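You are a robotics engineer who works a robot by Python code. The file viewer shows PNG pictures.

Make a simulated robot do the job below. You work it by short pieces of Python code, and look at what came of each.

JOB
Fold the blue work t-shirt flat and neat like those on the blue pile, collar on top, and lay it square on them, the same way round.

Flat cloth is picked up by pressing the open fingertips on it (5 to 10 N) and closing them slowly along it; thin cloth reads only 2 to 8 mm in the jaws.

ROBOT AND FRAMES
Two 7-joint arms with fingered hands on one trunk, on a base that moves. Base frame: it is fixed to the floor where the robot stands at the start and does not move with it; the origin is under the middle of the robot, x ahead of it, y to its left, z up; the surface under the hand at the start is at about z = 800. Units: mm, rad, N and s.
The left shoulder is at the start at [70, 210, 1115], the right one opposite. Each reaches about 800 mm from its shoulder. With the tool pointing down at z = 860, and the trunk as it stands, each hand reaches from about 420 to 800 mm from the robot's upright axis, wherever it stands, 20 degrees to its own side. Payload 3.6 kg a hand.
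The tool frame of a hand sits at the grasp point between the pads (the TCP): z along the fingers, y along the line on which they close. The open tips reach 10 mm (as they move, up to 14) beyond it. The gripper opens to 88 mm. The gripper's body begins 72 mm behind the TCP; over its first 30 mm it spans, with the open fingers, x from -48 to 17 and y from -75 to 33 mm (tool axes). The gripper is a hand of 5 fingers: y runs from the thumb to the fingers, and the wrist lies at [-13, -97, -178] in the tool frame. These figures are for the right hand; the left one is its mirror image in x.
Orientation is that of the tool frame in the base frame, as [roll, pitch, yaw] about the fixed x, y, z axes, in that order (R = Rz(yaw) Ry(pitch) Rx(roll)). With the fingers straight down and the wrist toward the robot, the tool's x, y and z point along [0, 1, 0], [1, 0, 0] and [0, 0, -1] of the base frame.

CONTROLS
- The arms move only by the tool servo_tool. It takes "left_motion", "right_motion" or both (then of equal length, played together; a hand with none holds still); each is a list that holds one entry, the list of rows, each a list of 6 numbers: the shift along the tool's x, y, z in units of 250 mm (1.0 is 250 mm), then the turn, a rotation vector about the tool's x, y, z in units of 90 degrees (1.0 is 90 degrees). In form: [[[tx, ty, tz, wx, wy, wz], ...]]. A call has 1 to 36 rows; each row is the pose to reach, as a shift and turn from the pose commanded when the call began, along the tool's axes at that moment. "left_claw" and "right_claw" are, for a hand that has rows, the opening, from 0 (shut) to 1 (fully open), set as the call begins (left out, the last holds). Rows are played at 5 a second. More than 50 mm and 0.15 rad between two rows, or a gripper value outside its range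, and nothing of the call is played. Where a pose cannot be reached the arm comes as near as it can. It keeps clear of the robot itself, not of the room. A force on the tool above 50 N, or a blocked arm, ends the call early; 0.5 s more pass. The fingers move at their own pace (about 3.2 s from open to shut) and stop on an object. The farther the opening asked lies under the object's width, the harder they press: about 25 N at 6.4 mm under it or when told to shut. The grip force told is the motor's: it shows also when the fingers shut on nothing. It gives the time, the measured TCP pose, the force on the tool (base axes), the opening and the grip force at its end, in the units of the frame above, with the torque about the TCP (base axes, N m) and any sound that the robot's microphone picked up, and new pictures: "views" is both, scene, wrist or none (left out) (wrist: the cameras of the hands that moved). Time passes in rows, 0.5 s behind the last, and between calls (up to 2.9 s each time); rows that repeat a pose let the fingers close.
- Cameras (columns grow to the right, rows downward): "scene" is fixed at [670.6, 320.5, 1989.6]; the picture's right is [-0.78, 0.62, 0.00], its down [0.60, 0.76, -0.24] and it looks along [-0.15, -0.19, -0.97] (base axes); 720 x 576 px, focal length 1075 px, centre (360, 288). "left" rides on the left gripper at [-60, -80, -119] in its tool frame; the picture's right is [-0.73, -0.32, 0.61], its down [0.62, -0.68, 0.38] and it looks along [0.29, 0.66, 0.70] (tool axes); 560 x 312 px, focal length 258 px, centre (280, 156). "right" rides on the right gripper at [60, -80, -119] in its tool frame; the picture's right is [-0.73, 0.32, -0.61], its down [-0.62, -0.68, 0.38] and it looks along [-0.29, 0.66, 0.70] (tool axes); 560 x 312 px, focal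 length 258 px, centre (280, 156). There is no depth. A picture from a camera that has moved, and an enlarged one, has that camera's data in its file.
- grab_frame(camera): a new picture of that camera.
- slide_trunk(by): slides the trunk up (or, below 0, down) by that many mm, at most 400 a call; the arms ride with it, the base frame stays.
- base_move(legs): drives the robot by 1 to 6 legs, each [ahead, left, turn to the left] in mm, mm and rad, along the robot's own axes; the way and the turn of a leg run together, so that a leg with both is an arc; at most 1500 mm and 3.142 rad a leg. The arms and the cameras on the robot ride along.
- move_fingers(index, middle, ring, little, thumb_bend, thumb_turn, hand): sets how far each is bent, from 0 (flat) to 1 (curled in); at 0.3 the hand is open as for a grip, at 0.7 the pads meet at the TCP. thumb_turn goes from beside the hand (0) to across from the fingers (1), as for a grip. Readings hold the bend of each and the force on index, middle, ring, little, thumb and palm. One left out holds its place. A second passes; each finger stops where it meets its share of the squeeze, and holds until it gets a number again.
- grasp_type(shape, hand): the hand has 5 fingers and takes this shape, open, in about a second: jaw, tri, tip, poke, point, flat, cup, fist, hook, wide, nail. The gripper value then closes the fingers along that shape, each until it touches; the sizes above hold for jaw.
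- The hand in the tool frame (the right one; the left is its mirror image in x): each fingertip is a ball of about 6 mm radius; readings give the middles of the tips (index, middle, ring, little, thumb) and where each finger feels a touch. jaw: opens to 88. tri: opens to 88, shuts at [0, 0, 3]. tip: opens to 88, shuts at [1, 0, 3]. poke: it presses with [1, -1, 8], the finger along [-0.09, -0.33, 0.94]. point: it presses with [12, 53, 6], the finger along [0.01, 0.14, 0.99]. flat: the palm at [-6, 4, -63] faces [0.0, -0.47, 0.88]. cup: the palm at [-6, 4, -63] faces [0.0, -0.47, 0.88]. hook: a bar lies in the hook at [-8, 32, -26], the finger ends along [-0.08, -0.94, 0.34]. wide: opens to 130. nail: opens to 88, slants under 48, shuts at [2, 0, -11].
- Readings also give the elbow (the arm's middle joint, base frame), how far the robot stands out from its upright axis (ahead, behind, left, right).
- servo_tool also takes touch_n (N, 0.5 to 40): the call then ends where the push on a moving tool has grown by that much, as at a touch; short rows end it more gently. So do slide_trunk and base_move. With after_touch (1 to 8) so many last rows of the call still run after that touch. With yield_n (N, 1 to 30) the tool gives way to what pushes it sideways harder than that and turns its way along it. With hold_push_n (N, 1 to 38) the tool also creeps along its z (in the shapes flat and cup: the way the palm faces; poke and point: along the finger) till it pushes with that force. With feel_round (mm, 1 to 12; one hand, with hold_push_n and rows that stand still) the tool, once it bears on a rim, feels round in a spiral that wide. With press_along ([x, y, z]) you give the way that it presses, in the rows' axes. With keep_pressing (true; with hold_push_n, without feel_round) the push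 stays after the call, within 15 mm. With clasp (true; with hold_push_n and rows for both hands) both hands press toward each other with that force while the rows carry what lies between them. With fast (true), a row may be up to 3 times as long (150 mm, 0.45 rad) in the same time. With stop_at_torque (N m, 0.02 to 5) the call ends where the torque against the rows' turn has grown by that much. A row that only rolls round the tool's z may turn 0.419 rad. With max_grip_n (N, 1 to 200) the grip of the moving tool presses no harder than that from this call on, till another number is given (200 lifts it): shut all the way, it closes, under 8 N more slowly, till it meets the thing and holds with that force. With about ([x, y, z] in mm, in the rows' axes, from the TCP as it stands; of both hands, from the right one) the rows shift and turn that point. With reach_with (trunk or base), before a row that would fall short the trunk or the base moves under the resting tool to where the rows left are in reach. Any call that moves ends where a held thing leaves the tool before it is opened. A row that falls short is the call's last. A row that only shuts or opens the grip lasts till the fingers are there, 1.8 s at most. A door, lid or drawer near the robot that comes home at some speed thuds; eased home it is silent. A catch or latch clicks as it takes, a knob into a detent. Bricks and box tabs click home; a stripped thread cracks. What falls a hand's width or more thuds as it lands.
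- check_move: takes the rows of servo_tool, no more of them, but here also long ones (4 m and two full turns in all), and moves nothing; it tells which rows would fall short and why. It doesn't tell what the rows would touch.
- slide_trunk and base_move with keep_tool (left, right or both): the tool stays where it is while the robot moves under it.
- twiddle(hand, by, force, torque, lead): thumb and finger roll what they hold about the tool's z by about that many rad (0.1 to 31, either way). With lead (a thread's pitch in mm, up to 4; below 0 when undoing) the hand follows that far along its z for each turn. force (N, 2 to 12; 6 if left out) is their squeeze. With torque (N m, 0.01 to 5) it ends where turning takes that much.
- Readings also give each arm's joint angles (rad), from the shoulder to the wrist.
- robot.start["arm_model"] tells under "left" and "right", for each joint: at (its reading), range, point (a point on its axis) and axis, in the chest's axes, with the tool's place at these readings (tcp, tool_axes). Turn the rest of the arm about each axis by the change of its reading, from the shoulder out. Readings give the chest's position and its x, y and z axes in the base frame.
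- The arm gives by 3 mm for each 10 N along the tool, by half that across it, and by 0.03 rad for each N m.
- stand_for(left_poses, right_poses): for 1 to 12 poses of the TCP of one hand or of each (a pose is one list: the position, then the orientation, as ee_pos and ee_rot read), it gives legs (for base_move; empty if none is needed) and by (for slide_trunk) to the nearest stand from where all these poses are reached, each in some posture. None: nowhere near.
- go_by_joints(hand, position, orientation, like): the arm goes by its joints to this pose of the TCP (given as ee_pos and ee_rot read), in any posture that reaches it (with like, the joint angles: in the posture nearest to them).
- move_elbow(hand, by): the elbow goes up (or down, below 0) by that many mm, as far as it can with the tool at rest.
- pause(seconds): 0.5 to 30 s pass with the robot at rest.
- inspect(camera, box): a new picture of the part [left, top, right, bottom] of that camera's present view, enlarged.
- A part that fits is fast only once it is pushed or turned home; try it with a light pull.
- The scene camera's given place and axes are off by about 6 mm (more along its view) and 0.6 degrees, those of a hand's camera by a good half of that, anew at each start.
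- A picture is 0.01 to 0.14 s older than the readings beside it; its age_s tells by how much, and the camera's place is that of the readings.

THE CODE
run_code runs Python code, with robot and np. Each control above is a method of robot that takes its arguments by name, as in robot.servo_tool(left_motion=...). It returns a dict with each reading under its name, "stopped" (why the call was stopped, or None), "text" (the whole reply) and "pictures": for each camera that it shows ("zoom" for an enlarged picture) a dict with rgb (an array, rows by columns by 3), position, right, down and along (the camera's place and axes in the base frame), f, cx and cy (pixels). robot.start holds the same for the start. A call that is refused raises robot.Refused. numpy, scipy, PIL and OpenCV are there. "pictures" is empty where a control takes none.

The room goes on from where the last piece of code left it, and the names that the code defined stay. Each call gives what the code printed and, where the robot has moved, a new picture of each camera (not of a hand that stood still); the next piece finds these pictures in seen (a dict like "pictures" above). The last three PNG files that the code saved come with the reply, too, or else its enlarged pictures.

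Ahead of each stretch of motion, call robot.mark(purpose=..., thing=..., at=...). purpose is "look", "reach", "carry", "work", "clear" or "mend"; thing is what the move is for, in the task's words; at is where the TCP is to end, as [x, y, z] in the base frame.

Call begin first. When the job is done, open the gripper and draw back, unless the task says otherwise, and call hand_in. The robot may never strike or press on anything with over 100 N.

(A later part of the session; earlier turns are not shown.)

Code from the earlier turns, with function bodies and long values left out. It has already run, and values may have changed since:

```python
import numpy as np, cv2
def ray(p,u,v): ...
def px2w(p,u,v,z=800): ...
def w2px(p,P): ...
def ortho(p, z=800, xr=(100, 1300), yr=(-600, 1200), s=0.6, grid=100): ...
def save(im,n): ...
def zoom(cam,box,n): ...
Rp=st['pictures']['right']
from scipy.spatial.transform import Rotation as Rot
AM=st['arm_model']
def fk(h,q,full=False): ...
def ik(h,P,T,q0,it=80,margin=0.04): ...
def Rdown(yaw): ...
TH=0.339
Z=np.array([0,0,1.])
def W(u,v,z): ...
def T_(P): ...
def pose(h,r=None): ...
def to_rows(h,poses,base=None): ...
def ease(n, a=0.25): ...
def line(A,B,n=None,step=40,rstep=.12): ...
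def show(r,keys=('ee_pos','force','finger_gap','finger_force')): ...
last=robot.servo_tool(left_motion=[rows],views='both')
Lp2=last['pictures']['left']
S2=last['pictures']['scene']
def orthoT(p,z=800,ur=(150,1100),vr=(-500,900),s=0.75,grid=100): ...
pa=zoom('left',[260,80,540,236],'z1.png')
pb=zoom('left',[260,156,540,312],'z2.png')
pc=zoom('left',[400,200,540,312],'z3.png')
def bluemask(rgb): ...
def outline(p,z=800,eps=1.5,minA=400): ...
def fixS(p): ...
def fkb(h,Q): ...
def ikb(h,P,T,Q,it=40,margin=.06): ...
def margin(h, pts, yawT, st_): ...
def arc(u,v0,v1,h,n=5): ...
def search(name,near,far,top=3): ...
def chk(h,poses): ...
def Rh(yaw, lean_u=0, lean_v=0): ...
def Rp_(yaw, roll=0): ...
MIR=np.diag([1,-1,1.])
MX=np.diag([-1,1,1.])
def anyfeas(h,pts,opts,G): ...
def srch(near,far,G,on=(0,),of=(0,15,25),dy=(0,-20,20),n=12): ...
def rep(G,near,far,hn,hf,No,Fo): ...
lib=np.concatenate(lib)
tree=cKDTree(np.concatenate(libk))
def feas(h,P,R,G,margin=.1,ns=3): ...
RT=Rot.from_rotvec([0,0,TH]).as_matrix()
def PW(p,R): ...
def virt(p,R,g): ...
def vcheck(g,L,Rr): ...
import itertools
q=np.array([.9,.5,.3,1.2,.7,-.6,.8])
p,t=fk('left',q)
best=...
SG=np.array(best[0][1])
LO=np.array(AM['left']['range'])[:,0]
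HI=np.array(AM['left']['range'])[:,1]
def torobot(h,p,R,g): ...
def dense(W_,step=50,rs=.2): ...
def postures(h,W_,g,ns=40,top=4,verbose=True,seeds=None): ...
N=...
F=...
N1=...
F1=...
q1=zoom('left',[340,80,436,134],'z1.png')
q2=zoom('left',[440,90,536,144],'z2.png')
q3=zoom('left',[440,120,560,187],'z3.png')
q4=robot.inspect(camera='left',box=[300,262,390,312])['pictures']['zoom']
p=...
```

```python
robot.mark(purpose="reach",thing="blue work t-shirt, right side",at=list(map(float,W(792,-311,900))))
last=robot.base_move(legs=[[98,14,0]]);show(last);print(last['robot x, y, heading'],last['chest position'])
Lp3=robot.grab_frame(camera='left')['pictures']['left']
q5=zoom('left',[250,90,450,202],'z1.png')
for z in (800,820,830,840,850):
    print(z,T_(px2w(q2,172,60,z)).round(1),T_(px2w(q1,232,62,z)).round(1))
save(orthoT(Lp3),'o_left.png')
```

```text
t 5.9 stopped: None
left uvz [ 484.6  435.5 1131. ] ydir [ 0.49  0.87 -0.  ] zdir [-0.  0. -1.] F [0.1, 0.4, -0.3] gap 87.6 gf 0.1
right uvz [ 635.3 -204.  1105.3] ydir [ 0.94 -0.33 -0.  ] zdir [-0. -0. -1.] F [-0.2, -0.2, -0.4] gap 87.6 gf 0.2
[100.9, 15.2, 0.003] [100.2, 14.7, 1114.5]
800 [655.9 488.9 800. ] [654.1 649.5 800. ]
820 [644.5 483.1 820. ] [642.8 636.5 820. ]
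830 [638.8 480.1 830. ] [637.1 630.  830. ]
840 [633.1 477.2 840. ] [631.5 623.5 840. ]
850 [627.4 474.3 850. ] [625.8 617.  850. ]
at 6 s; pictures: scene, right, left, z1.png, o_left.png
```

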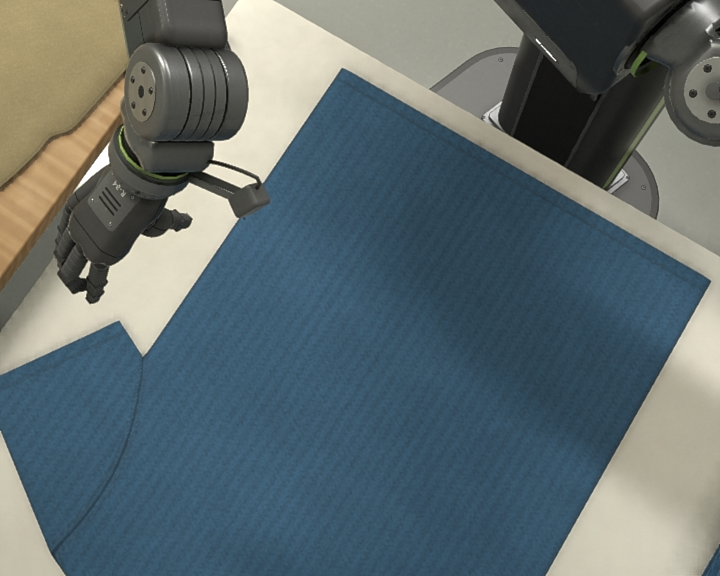

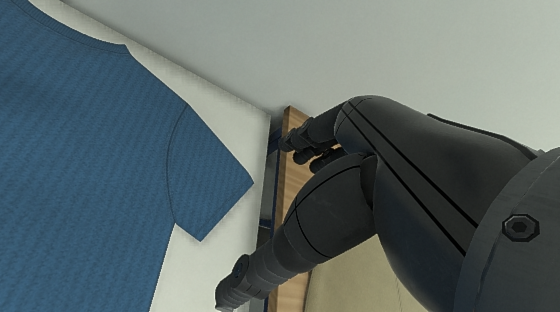

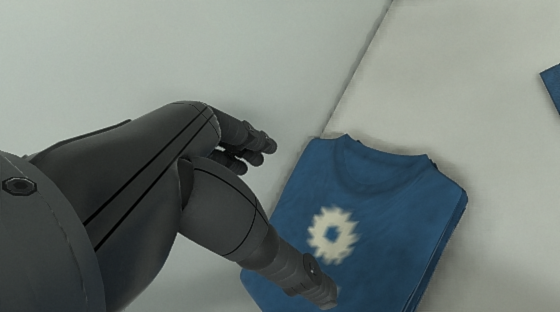

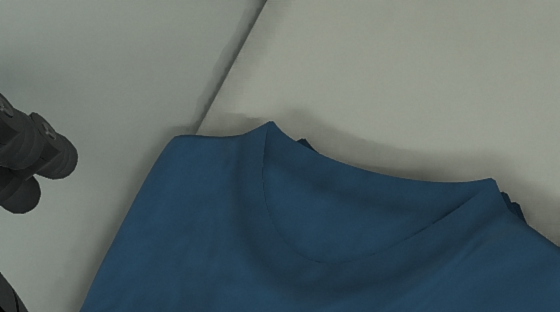

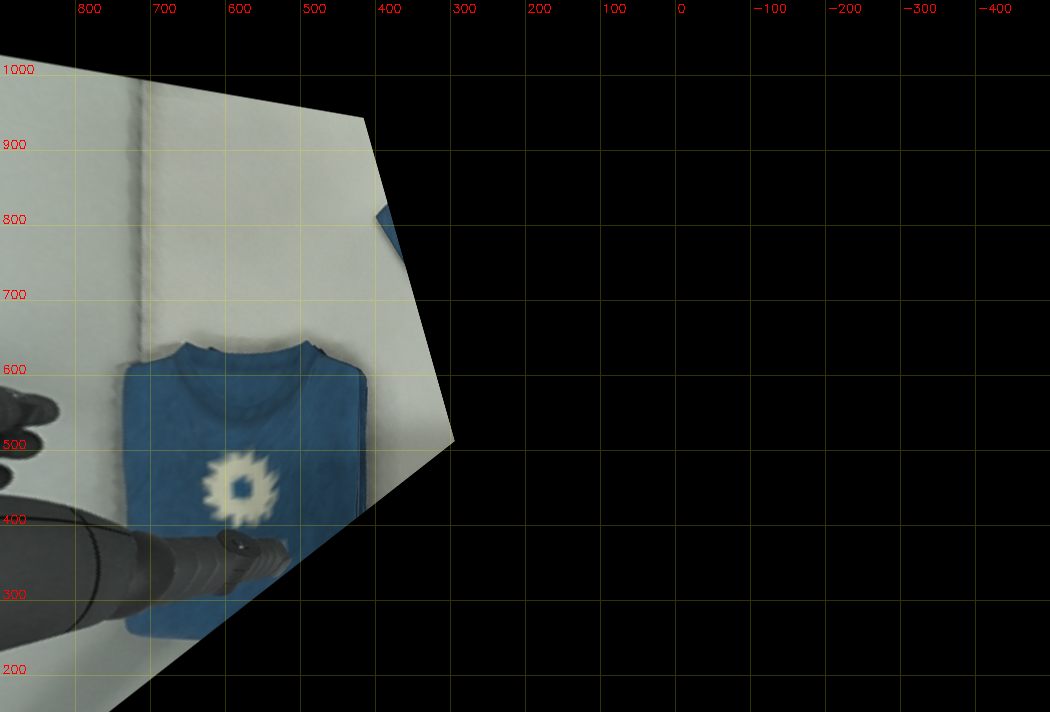

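```python
def tri(obs):
    A=np.zeros((3,3));b=np.zeros(3)
    for p,u,v in obs:
        d=ray(p,u,v);d/=np.linalg.norm(d);M=np.eye(3)-np.outer(d,d);A+=M;b+=M@np.array(p['position'])
    X=np.linalg.solve(A,b);return T_(X).round(1),[np.round(w2px(p,X)[0]-[u,v],1) for p,u,v in obs]
print(tri([(q2,172,60),(q5,492,179)]));print(tri([(q1,232,62),(q5,272,122)]))
print('logo',tri([(Lp2,369.5,186),(Lp3,332.5,233.5)]))
Rp3=robot.grab_frame(camera='right')['pictures']['right']
q6=zoom('right',[110,80,290,260],'z2.png')
for o in outline(q6,800,2): print([b for a,b in o])
print('tip',tri([(Rp,267.5,147),(Rp3,253.5,183)]),'corner',tri([(Rp,222.5,190.5),(Rp3,201,241.5)]))
for z in (835,845,850):
  for o in outline(Lp3,z,1.2,300): print(z,[b for a,b in o])
```

```text
(array([632.2, 476.7, 841.5]), [array([0.4, 0.3]), array([-0.3, -0.1])])
(array([630.2, 621.9, 841.9]), [array([0.8, 0.6]), array([-0.4, -0.2])])
logo (array([454.5, 552.6, 845.5]), [array([0.2, 0.1]), array([-0.2, -0.1])])
[(979.0, -420.0), (962.0, -406.0), (935.0, -402.0), (916.0, -388.0), (889.0, -390.0), (911.0, -407.0), (913.0, -416.0), (739.0, -416.0), (735.0, -412.0), (735.0, -386.0), (729.0, -386.0), (726.0, -388.0), (724.0, -414.0), (706.0, -415.0), (710.0, -420.0), (901.0, -420.0), (937.0, -412.0), (951.0, -420.0)]
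[(842.0, 9.0), (616.0, -90.0), (637.0, -227.0), (674.0, -227.0), (692.0, -230.0), (673.0, -277.0), (806.0, -360.0), (829.0, -336.0), (912.0, -205.0), (943.0, -131.0)]
tip (array([ 798.9, -353.7,  813.8]), [array([-0.3, -0.1]), array([0.3, 0.1])]) corner (array([ 672.7, -276.7,  798.7]), [array([0.5, 0.2]), array([-0.6, -0.2])])
835 [(598.0, 413.0), (612.0, 449.0), (632.0, 479.0), (620.0, 511.0), (616.0, 547.0), (617.0, 577.0), (624.0, 596.0), (622.0, 608.0), (629.0, 624.0), (612.0, 646.0), (600.0, 696.0), (553.0, 705.0), (402.0, 696.0), (399.0, 671.0), (392.0, 652.0), (393.0, 594.0), (402.0, 580.0), (402.0, 573.0), (414.0, 575.0), (411.0, 583.0), (414.0, 595.0), (427.0, 594.0), (434.0, 608.0), (443.0, 606.0), (445.0, 602.0), (457.0, 610.0), (467.0, 607.0), (471.0, 599.0), (485.0, 600.0), (492.0, 583.0), (498.0, 577.0), (500.0, 544.0), (491.0, 541.0), (491.0, 527.0), (474.0, 524.0), (472.0, 515.0), (464.0, 513.0), (454.0, 519.0), (453.0, 515.0), (443.0, 513.0), (414.0, 525.0), (414.0, 533.0), (404.0, 544.0), (409.0, 556.0), (401.0, 565.0), (392.0, 545.0), (389.0, 506.0), (372.0, 503.0), (365.0, 496.0), (349.0, 507.0), (343.0, 515.0), (344.0, 522.0), (336.0, 558.0), (324.0, 570.0), (322.0, 576.0), (321.0, 603.0), (306.0, 670.0), (292.0, 698.0), (285.0, 699.0), (275.0, 690.0), (270.0, 671.0), (268.0, 609.0), (426.0, 406.0), (514.0, 408.0), (576.0, 405.0), (584.0, 406.0)]
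835 [(800.0, 380.0), (788.0, 391.0), (783.0, 392.0), (733.0, 360.0)]
845 [(595.0, 412.0), (609.0, 446.0), (629.0, 475.0), (617.0, 507.0), (613.0, 542.0), (614.0, 571.0), (621.0, 590.0), (619.0, 602.0), (626.0, 617.0), (609.0, 638.0), (598.0, 687.0), (552.0, 696.0), (404.0, 687.0), (402.0, 663.0), (394.0, 645.0), (395.0, 588.0), (404.0, 574.0), (405.0, 567.0), (416.0, 570.0), (413.0, 577.0), (416.0, 589.0), (429.0, 587.0), (435.0, 601.0), (444.0, 600.0), (446.0, 596.0), (458.0, 604.0), (468.0, 600.0), (472.0, 593.0), (485.0, 594.0), (492.0, 577.0), (498.0, 572.0), (500.0, 539.0), (491.0, 536.0), (491.0, 523.0), (475.0, 520.0), (472.0, 511.0), (465.0, 509.0), (455.0, 515.0), (454.0, 510.0), (444.0, 509.0), (416.0, 520.0), (416.0, 528.0), (406.0, 539.0), (411.0, 551.0), (404.0, 559.0), (394.0, 540.0), (391.0, 502.0), (375.0, 499.0), (368.0, 493.0), (353.0, 503.0), (346.0, 511.0), (348.0, 518.0), (340.0, 553.0), (328.0, 564.0), (326.0, 570.0), (325.0, 597.0), (311.0, 662.0), (297.0, 689.0), (290.0, 690.0), (280.0, 682.0), (276.0, 663.0), (273.0, 602.0), (428.0, 405.0), (513.0, 406.0), (574.0, 404.0), (582.0, 404.0)]
845 [(792.0, 379.0), (781.0, 390.0), (777.0, 390.0), (728.0, 360.0)]
850 [(594.0, 411.0), (608.0, 445.0), (627.0, 474.0), (615.0, 505.0), (611.0, 539.0), (612.0, 568.0), (619.0, 586.0), (618.0, 599.0), (624.0, 613.0), (608.0, 635.0), (596.0, 683.0), (551.0, 691.0), (405.0, 683.0), (403.0, 659.0), (396.0, 641.0), (397.0, 585.0), (405.0, 571.0), (406.0, 564.0), (417.0, 567.0), (414.0, 574.0), (417.0, 586.0), (430.0, 584.0), (436.0, 598.0), (445.0, 596.0), (447.0, 593.0), (459.0, 600.0), (469.0, 597.0), (472.0, 590.0), (486.0, 591.0), (492.0, 574.0), (498.0, 569.0), (500.0, 537.0), (491.0, 534.0), (491.0, 520.0), (475.0, 517.0), (473.0, 509.0), (465.0, 507.0), (455.0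, 512.0), (454.0, 508.0), (445.0, 507.0), (417.0, 518.0), (417.0, 526.0), (407.0, 536.0), (412.0, 548.0), (405.0, 557.0), (395.0, 538.0), (393.0, 500.0), (377.0, 497.0), (370.0, 491.0), (354.0, 500.0), (348.0, 509.0), (349.0, 515.0), (342.0, 550.0), (330.0, 562.0), (328.0, 567.0), (328.0, 593.0), (313.0, 658.0), (299.0, 685.0), (292.0, 686.0), (283.0, 678.0), (279.0, 659.0), (276.0, 599.0), (428.0, 404.0), (513.0, 405.0), (573.0, 403.0), (581.0, 404.0)]
850 [(789.0, 378.0), (778.0, 389.0), (773.0, 390.0), (725.0, 359.0)]
at 6 s; pictures: z2.png
```

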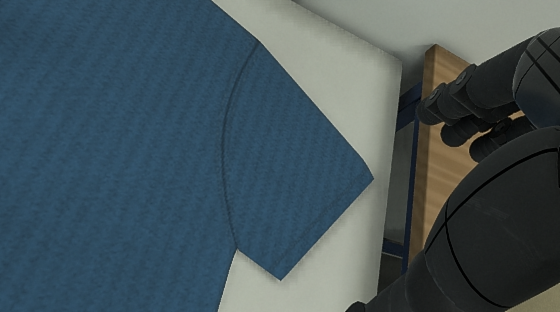

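```python
def stand():
    x,y,hd=last['robot x, y, heading'];c=last['chest position'];t=T_([c[0],c[1],0]);return (t[0],t[1],np.degrees(hd-TH),c[2])
last=robot.base_move(legs=[[0,0,-0.485]]);show(last);g=stand();print(g,last['robot x, y, heading'])
N1=[((325,-196,930),Rp_(85)),((325,-196,805),Rp_(85)),((325,-172,805),Rp_(85)),((325,-121,850),Rp_(85)),((325,-60,812),Rp_(85)),((325,-60,900),Rp_(85))]
F1=[((790,-311,930),Rp_(-60)),((790,-311,805),Rp_(-60)),((778,-290,805),Rp_(-60)),((778,-121,960),Rp_(-70,0)),((778,45,815),Rp_(-80,0)),((778,45,900),Rp_(-80,0))]
qN,_,_=postures('right',N1,g,top=3);qF,_,_=postures('left',F1,g,top=3)
```

```text
t 7.8 stopped: None
left uvz [ 654.9  200.3 1130.3] ydir [ 0.84  0.54 -0.  ] zdir [-0.  0. -1.] F [0.3, 0.0, -0.7] gap 87.6 gf 0.1
right uvz [ 487.2 -434.6 1104.7] ydir [ 0.68 -0.74 -0.  ] zdir [-0. -0. -1.] F [0.0, -0.6, 0.0] gap 87.6 gf 0.0
(np.float64(100.67285330363904), np.float64(-20.017407616971035), np.float64(-47.555496995858334), 1114.5) [98.6, 10.1, -0.491]
right err 0.000 mg 0.37 trav 3.6 [ 1.56  0.42 -1.59  2.1   1.98 -1.05 -0.75] -> [ 1.51  0.04 -1.66  2.12  1.65 -0.9  -0.29] elb [359. 309.  -1.] minz 1045
right err 0.001 mg 0.39 trav 3.6 [ 1.61  0.42 -1.63  2.1   2.01 -1.01 -0.77] -> [ 1.56  0.03 -1.69  2.12  1.68 -0.84 -0.3 ] elb [359. 308.  10.] minz 1057
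right err 0.001 mg 0.37 trav 3.8 [ 1.69  0.42 -1.71  2.1   2.07 -0.94 -0.81] -> [ 1.67  0.01 -1.76  2.12  1.76 -0.73 -0.32] elb [358. 306.  31.] minz 1078
left err 0.000 mg 0.39 trav 7.4 [ 1.51  0.8  -1.48  1.11  1.44 -0.95  0.12] -> [ 1.3   1.7  -1.46  1.48  2.15 -0.99 -0.98] elb [302. 408. -11.] minz 1049
left err 0.000 mg 0.40 trav 7.4 [ 1.58  0.8  -1.62  1.11  1.52 -0.9   0.13] -> [ 1.45  1.7  -1.59  1.48  2.12 -1.01 -0.97] elb [302. 408.   2.] minz 1061
left err 0.000 mg 0.37 trav 7.4 [ 1.69  0.79 -1.84  1.11  1.66 -0.81  0.12] -> [ 1.7   1.7  -1.8   1.48  2.08 -1.04 -0.95] elb [303. 406.  23.] minz 1079
at 8 s; pictures: scene, right, left
```

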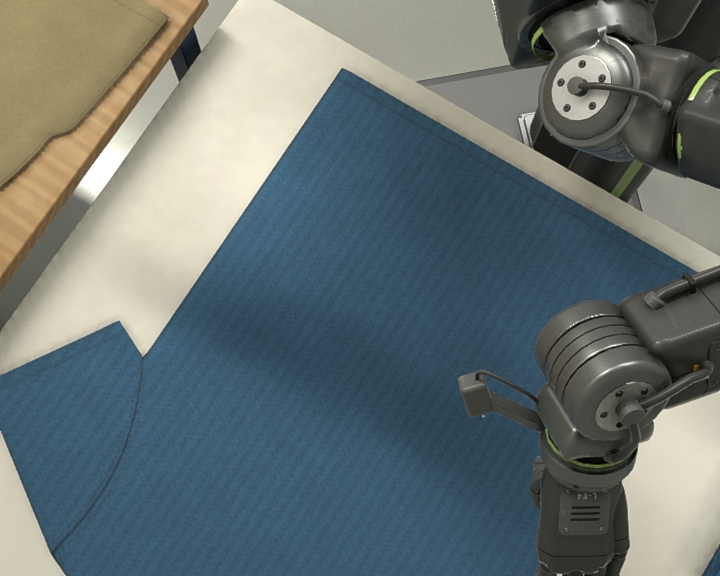

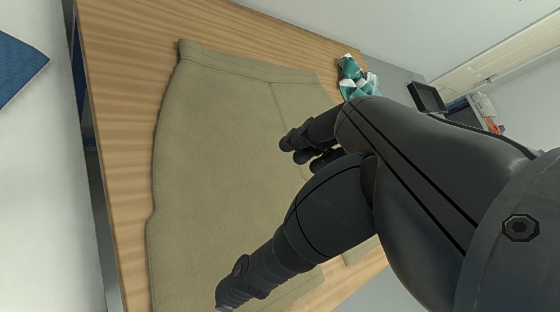

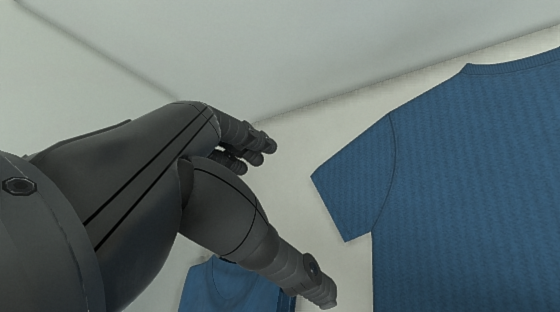

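```python
def rpy(R): return [float(k) for k in Rot.from_matrix(R).as_euler('xyz')]
def preview(h,q1):
    q0=np.array(last[h+'_joint angles']);C=np.array(last['chest position']);A=np.array(last['chest axes']).T
    for s in np.linspace(0,1,7):
        p,t,pts,_=fk(h,q0+(q1-q0)*s,True);print('  ',T_(C+A@p).round(),'wrist',T_(C+A@pts[5]).round(),'elb',T_(C+A@pts[3]).round())
preview('right',qN[0]);preview('left',qF[0])
def goj(h,p,R,q):
    global last
    P,Rw=PW(p,R);last=robot.go_by_joints(hand=h,position=[float(k) for k in P],orientation=rpy(Rw),like=[float(k) for k in q]);show(last);print(last[h+'_joint angles'])
robot.mark(purpose="reach",thing="blue work t-shirt, right side at the hem",at=list(map(float,W(325,-196,805))))
goj('right',*N1[0],qN[0])
robot.mark(purpose="reach",thing="blue work t-shirt, right sleeve",at=list(map(float,W(790,-311,805))))
goj('left',*F1[0],qF[0])
```

```text
[ 484. -433. 1107.] wrist [ 410. -370. 1284.] elb [ 122. -424. 1296.]
   [ 502. -275. 1085.] wrist [ 407. -361. 1242.] elb [ 127. -442. 1268.]
   [ 523. -200. 1145.] wrist [ 398. -349. 1204.] elb [ 129. -458. 1238.]
   [ 556. -225. 1168.] wrist [ 385. -336. 1172.] elb [ 129. -472. 1207.]
   [ 557. -269. 1093.] wrist [ 369. -322. 1146.] elb [ 126. -482. 1176.]
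   [ 477. -256.  976.] wrist [ 349. -308. 1124.] elb [ 121. -490. 1144.]
   [ 323. -198.  930.] wrist [ 327. -296. 1107.] elb [ 113. -495. 1113.]
   [ 652.  201. 1132.] wrist [ 564.  160. 1310.] elb [ 324.  326. 1286.]
   [ 711.  168. 1079.] wrist [ 633.  175. 1266.] elb [ 395.  341. 1228.]
   [ 763.  107. 1024.] wrist [ 699.  152. 1211.] elb [ 466.  324. 1173.]
   [799.  21. 975.] wrist [ 751.   91. 1159.] elb [ 528.  278. 1129.]
   [815. -85. 940.] wrist [ 7.800e+02 -1.000e+00  1.121e+03] elb [ 576.  208. 1101.]
   [ 812. -199.  923.] wrist [ 781. -110. 1103.] elb [ 603.  123. 1093.]
   [ 790. -311.  929.] wrist [ 752. -221. 1106.] elb [ 606.   32. 1102.]
t 12.1 stopped: None
left uvz [ 654.5  200.1 1130.5] ydir [ 0.84  0.54 -0.  ] zdir [-0.  0. -1.] F [0.1, 0.1, 0.1] gap 87.6 gf 0.1
right uvz [ 325.6 -196.4  930.1] ydir [ 0.09  1.   -0.  ] zdir [-0. -0. -1.] F [0.3, 0.5, -0.6] gap 87.6 gf 0.0
[1.527, 0.417, -1.55, 2.107, 1.948, -1.082, -0.724]
t 15.1 stopped: None
left uvz [ 790.1 -310.8  930.3] ydir [ 0.5  -0.87 -0.  ] zdir [-0. -0. -1.] F [0.3, -0.2, -0.2] gap 87.6 gf 0.1
right uvz [ 325.4 -195.9  930.1] ydir [ 0.09  1.   -0.  ] zdir [-0. -0. -1.] F [0.6, -0.1, -0.6] gap 87.6 gf 0.1
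[1.513, 0.815, -1.47, 1.148, 1.428, -0.965, 0.14]
at 15 s; pictures: scene, right, left
```

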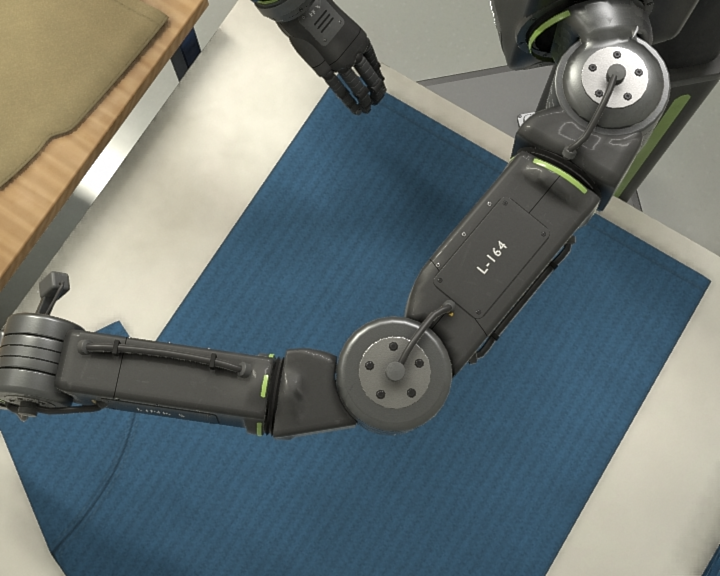

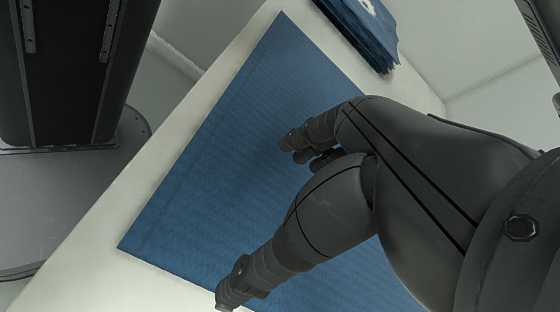

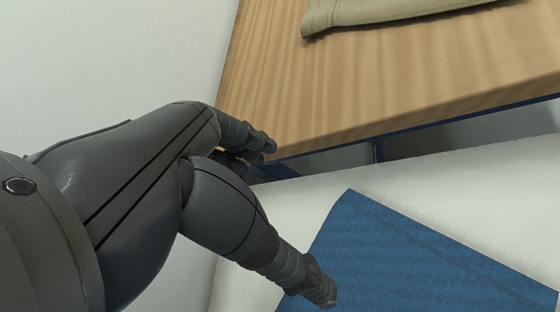

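```python
for k in ('left','right'):
    for o in outline(seen[k],800,1.2,2000): print(k,[b for a,b in o])
a=orthoT(seen['left'],800,(650,950),(-450,-150),1.8,50);b=orthoT(seen['right'],800,(200,500),(-300,0),1.8,50)
save(np.hstack([a,b]),'o.png')
z=zoom('right',[90,200,200,262],'z1.png')
z=zoom('left',[300,175,400,231],'z2.png')
```

```text
left [(890.0, -240.0), (675.0, -267.0), (671.0, -278.0), (805.0, -362.0), (822.0, -347.0), (852.0, -300.0), (838.0, -283.0), (821.0, -270.0), (820.0, -255.0), (826.0, -251.0), (835.0, -248.0), (858.0, -257.0), (873.0, -255.0), (878.0, -256.0)]
right [(732.0, -128.0), (653.0, -107.0), (624.0, -84.0), (624.0, -71.0), (605.0, -55.0), (592.0, -61.0), (526.0, -122.0), (484.0, -155.0), (477.0, -164.0), (454.0, -179.0), (428.0, -203.0), (421.0, -215.0), (417.0, -218.0), (407.0, -220.0), (400.0, -227.0), (400.0, -228.0), (414.0, -229.0)]
right [(281.0, 272.0), (278.0, 266.0), (273.0, -223.0), (273.0, -227.0), (275.0, -228.0), (357.0, -228.0), (365.0, -227.0), (366.0, -220.0), (375.0, -207.0), (375.0, -199.0), (379.0, -188.0), (390.0, -182.0), (409.0, -153.0), (409.0, -146.0), (417.0, -128.0), (422.0, -94.0), (430.0, -70.0), (447.0, -35.0), (435.0, -24.0), (439.0, -13.0), (456.0, 11.0), (449.0, 3.0), (446.0, 3.0), (449.0, 10.0), (439.0, -3.0), (426.0, -28.0), (418.0, -36.0), (411.0, -38.0), (403.0, -33.0), (404.0, -21.0), (386.0, -35.0), (376.0, -33.0), (373.0, -19.0), (386.0, 16.0), (398.0, 32.0), (410.0, 65.0), (423.0, 81.0), (490.0, 206.0), (531.0, 270.0)]
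right [(329.0, 450.0), (341.0, 447.0), (356.0, 463.0), (363.0, 445.0), (586.0, 438.0), (604.0, 467.0), (614.0, 468.0), (633.0, 528.0), (649.0, 543.0), (662.0, 605.0), (685.0, 623.0), (680.0, 644.0), (606.0, 650.0), (617.0, 675.0), (640.0, 680.0), (581.0, 770.0), (604.0, 822.0), (579.0, 851.0), (575.0, 777.0), (548.0, 744.0), (453.0, 719.0)]
at 15 s; pictures: o.png, z1.png, z2.png
```

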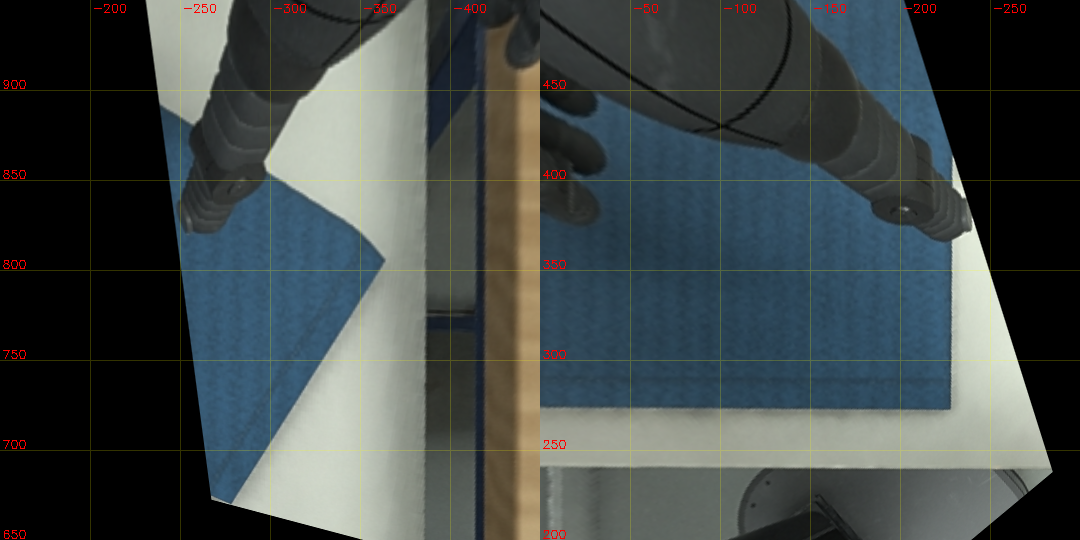

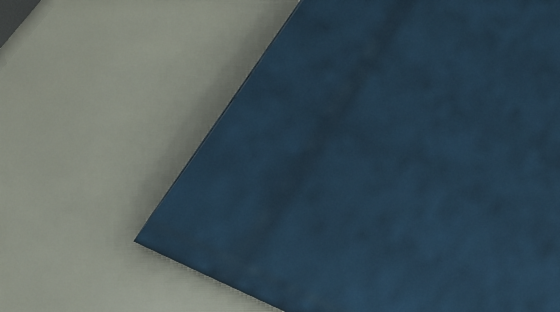

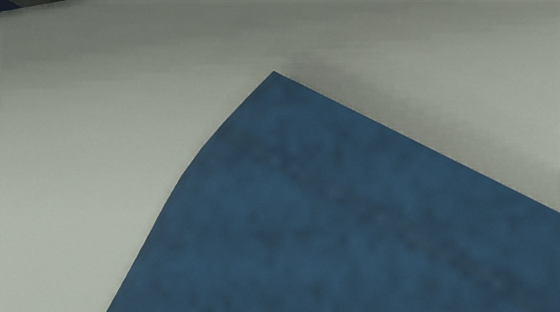

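```python
def tpose(h,r=None):
    P,R=pose(h,r);return RT.T@P,RT.T@R
def tline(A,B,n=None,**k): return line((np.array(A[0],float),A[1]),(np.array(B[0],float),B[1]),n,**k)
def play(L=None,Rr=None,check=True,**kw):
    global last
    m={}
    if L: m['left_motion']=[to_rows('left',[PW(*p) for p in L])]
    if Rr: m['right_motion']=[to_rows('right',[PW(*p) for p in Rr])]
    if check:
        t=robot.check_move(**m)['text']
        if 'every row is in reach' not in t: print(t);raise SystemExit
    last=robot.servo_tool(**m,**kw);show(last);return last
def still(h,n): return [[[0.]*6]*n]
play(tline(tpose('left'),((788,-312,820),Rp_(-60)),7),tline(tpose('right'),((322,-193,820),Rp_(88)),7),left_claw=.59,right_claw=.59)
print(last['left_fingertips'],last['right_fingertips'])
last=robot.servo_tool(left_motion=still('left',7),right_motion=still('right',7),hold_push_n=7,views='both');show(last);print(last['text'])
```

```text
t 17.0 stopped: None
left uvz [ 788.5 -311.8  819.3] ydir [ 0.5  -0.87  0.  ] zdir [ 0.  0. -1.] F [-0.3, 0.1, 0.7] gap 51.2 gf 0.1
right uvz [ 322.  -193.2  819.8] ydir [0.04 1.   0.  ] zdir [-0.  0. -1.] F [0.3, -0.1, -0.4] gap 52.0 gf 0.0
[[-4.7, 31.4, 3.1], [9.6, 32.0, 2.8], [23.6, 31.7, 0.5], [35.5, 34.0, -9.7], [-0.2, -32.4, 1.3]] [[5.0, 31.3, 4.5], [-8.6, 32.1, 2.4], [-23.2, 31.7, 0.0], [-36.2, 33.5, -10.9], [0.2, -33.0, 3.0]]
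t 18.9 stopped: None
left uvz [ 788.2 -312.   811.2] ydir [ 0.5  -0.86  0.  ] zdir [ 0.01 -0.   -1.  ] F [0.6, 0.9, 7.1] gap 51.2 gf 0.2
right uvz [ 321.6 -192.8  810.5] ydir [0.04 1.   0.01] zdir [ 0.    0.01 -1.  ] F [0.8, -0.3, 6.0] gap 51.2 gf 0.0
clock: 18.9
left_ee_pos: [847.1, -32.1, 811.2]
left_ee_rot: [3.138, -0.004, 0.866]
left_force: [0.6, 0.9, 7.1]
left_mean force: [0.55, 0.3, 3.98]
left_ft_torque: [-0.03, -0.03, -0.02]
left_finger_gap: 51.2
left_finger_force: 0.2
left_shape: jaw
left_bend: [0.47, 0.47, 0.46, 0.46, 0.47, 1.0]
left_finger forces: [0.0, 0.1, 0.0, 0.0, 0.2, 0.0]
left_fingertips: [[-4.7, 31.4, 3.1], [9.6, 32.0, 2.8], [23.6, 31.7, 0.5], [35.5, 34.0, -9.7], [0.3, -33.3, 2.0]]
left_joint angles: [1.285, 0.752, -1.471, 1.042, 1.361, -0.737, 0.117]
left_elbow: [556.0, 222.0, 1048.0]
right_ee_pos: [367.4, -74.9, 810.5]
right_ee_rot: [3.135, 0.0, -2.843]
right_force: [0.8, -0.3, 6.0]
right_mean force: [0.78, -0.2, 2.93]
right_ft_torque: [0.19, 0.06, 0.03]
right_finger_gap: 51.2
right_finger_force: 0.0
right_shape: jaw
right_bend: [0.47, 0.47, 0.46, 0.46, 0.46, 1.0]
right_finger forces: [0.1, 0.0, 0.0, 0.0, 0.1, 0.0]
right_fingertips: [[5.6, 32.4, 2.7], [-8.6, 32.1, 2.4], [-23.2, 31.7, 0.0], [-36.2, 33.5, -10.9], [0.2, -33.0, 3.0]]
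right_joint angles: [1.309, 0.394, -1.728, 2.016, 1.728, -0.977, -0.88]
right_elbow: [269.0, -419.0, 1034.0]
left joints allow a turn about the tool's z of: [0.524, -1.571]
right joints allow a turn about the tool's z of: [1.571, -2.094]
trunk travel left (down, up): [-650.0, 290.0]
robot x, y, heading: [98.6, 10.1, -0.491]
stands out: [740.0, 270.0, 460.0, 360.0]
chest position: [101.6, 13.2, 1113.9]
chest axes: [[0.882, -0.4712, -0.0018], [0.4712, 0.882, -0.0005], [0.0019, -0.0004, 1.0]]
at 19 s; pictures: scene, right, left
```

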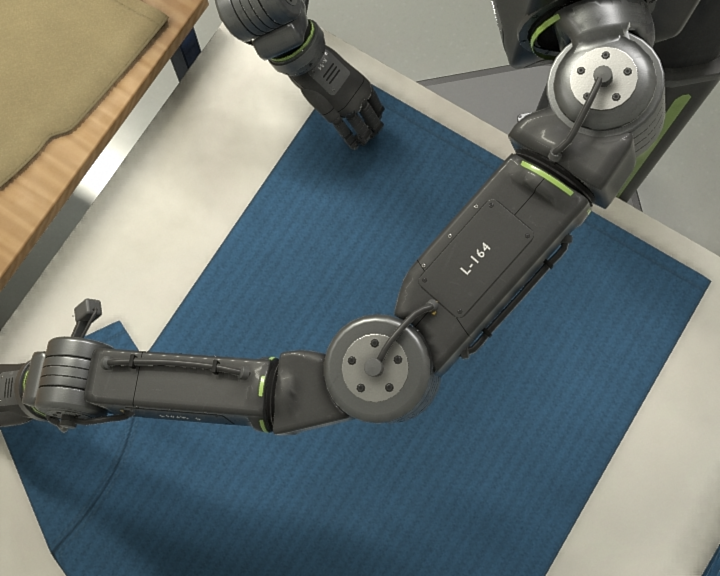

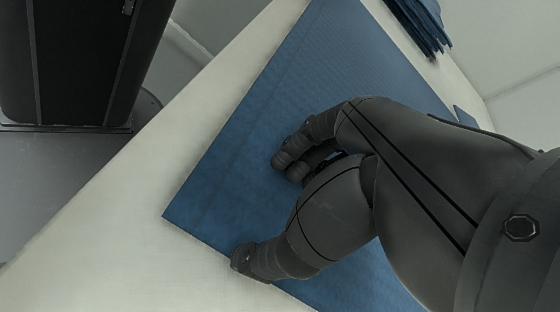

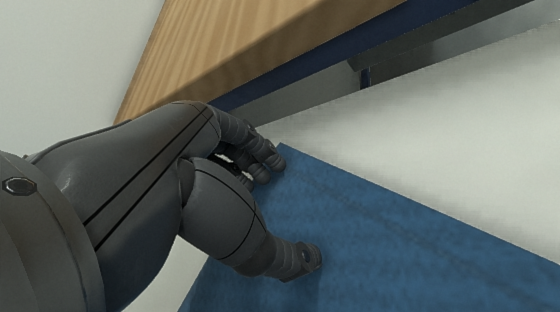

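```python
z=zoom('right',[200,220,320,287],'z1.png');z=zoom('left',[220,125,350,198],'z2.png')
```

```text
at 19 s; pictures: z1.png, z2.png
```

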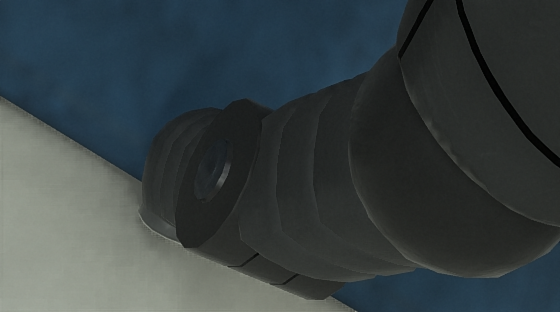

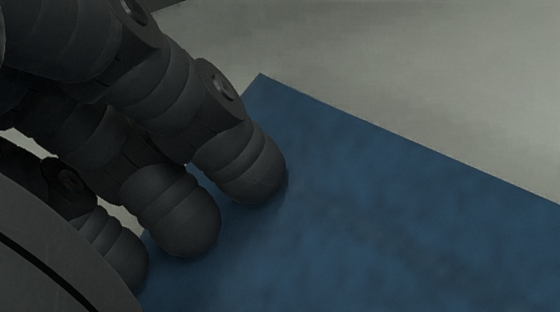

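```python
def pinchrows(dy,tilt,n=9,extra=3):
    return [[[0,dy*min(1,(k+1)/n)/250,0,tilt/(np.pi/2),0,0] for k in range(n+extra)]]
robot.mark(purpose="work",thing="blue work t-shirt, fold the right side in",at=list(map(float,W(778,45,820))))
last=robot.servo_tool(left_motion=pinchrows(-22,0),right_motion=pinchrows(22,-.025),left_claw=0,right_claw=0,hold_push_n=7,views='both');show(last)
for h in('left','right'):print(last[h+'_finger forces'],last[h+'_fingertips'],last[h+'_ft_torque'])
z=zoom('right',[170,120,370,232],'z1.png');z=zoom('left',[200,125,380,226],'z2.png')
```

```text
t 21.9 stopped: None
left uvz [ 776.3 -293.4  811.7] ydir [ 0.5  -0.86  0.  ] zdir [ 0. -0. -1.] F [-1.0, -0.6, 6.8] gap 0.0 gf 25.0
right uvz [ 322.  -170.8  811.7] ydir [0.04 1.   0.03] zdir [ 0.    0.03 -1.  ] F [-1.0, -1.1, 8.2] gap 0.0 gf 24.3
[0.0, 0.0, 0.1, 0.0, 0.0, 0.0] [[-6.3, 2.3, 3.7], [9.3, 2.6, 3.2], [23.5, -2.3, 0.6], [36.3, -0.5, -10.0], [1.5, -8.0, 3.8]] [0.05, 0.04, 0.0]
[0.1, 0.0, 0.1, 0.1, 0.0, 0.0] [[5.3, 2.1, 4.4], [-11.0, 3.5, 4.2], [-23.0, -0.6, 0.4], [-35.2, 0.1, -11.6], [-2.0, -9.8, 2.5]] [0.05, -0.05, -0.01]
at 22 s; pictures: scene, right, left, z1.png, z2.png
```

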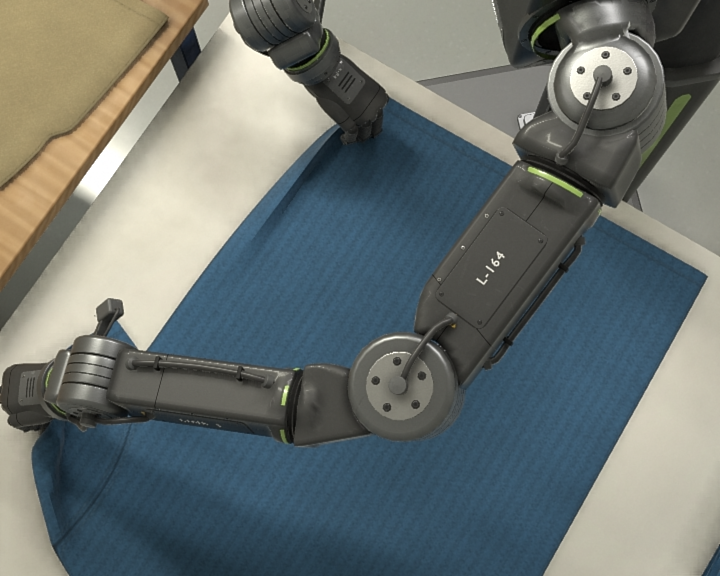

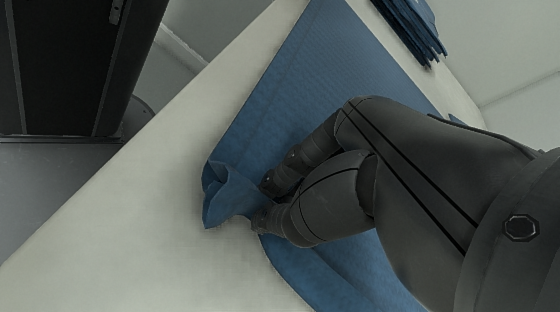

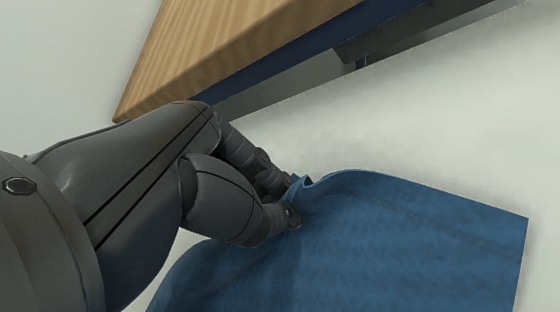

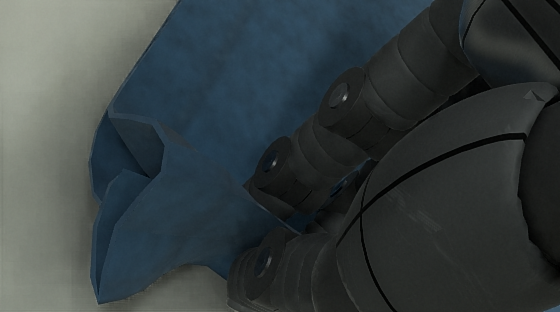

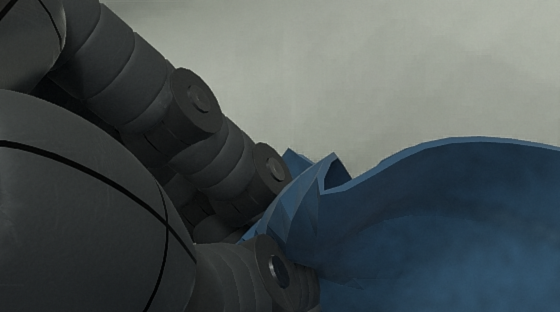

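```python
pL,RL=tpose('left');pR,RR=tpose('right')
def slerp(R0,R1,s): return R0@Rot.from_rotvec(Rot.from_matrix(R0.T@R1).as_rotvec()*s).as_matrix()
def foldarc(p0,R0,p1,R1,h,ths):
    p0=np.array(p0,float);p1=np.array(p1,float)
    return [(p0+(p1-p0)*(1-np.cos(t))/2+Z*h*np.sin(t),slerp(R0,R1,t/np.pi)) for t in ths]
endL=((778,44,822),Rh(-80,0,-15));endR=((322,-72,818),Rh(88,0,-15))
ths=np.pi/2*ease(11)
AL=foldarc(pL,RL,*endL,140,ths);AR=foldarc(pR,RR,*endR,48,ths)
play(AL,AR,views='both')
```

```text
t 25.5 stopped: None
left uvz [ 778.3 -123.9  953.6] ydir [ 0.34 -0.93  0.12] zdir [ 0.01 -0.13 -0.99] F [0.0, -0.4, -0.5] gap 0.0 gf 25.4
right uvz [ 322.6 -122.2  859.8] ydir [ 0.04  0.99 -0.12] zdir [-0.   -0.12 -0.99] F [0.9, -0.7, -0.3] gap 0.0 gf 24.9
at 26 s; pictures: scene, right, left
```

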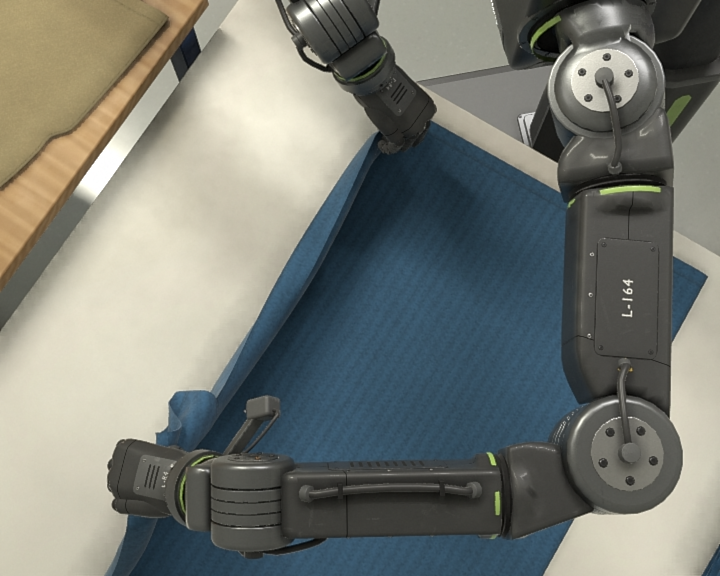

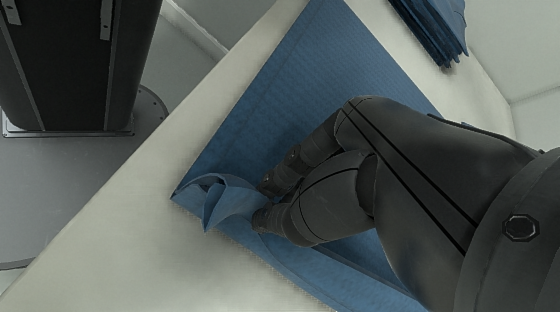

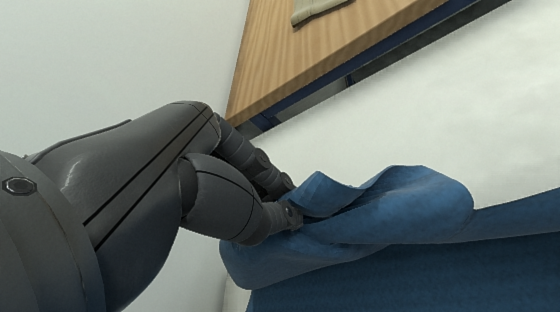

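```python
ths=np.pi/2+np.pi/2*ease(11)
AL=foldarc(pL,RL,*endL,140,ths);AR=foldarc(pR,RR,*endR,48,ths)
play(AL,AR,views='both')
def so(z=803,**k):
    p=fixS(robot.grab_frame(camera='scene')['pictures']['scene']);save(orthoT(p,z,(200,1000),(-400,450),1.1,50),'o_scene.png');return p
Sx=so()
```

```text
t 28.8 stopped: None
left uvz [778.5  44.2 821.9] ydir [ 0.18 -0.95  0.25] zdir [-0.   -0.26 -0.97] F [-0.2, 0.4, 1.4] gap 0.0 gf 25.2
right uvz [321.6 -71.  818.3] ydir [ 0.03  0.97 -0.26] zdir [ 0.   -0.26 -0.97] F [0.4, 0.6, 0.9] gap 0.0 gf 25.3
at 29 s; pictures: scene, right, left, o_scene.png
```

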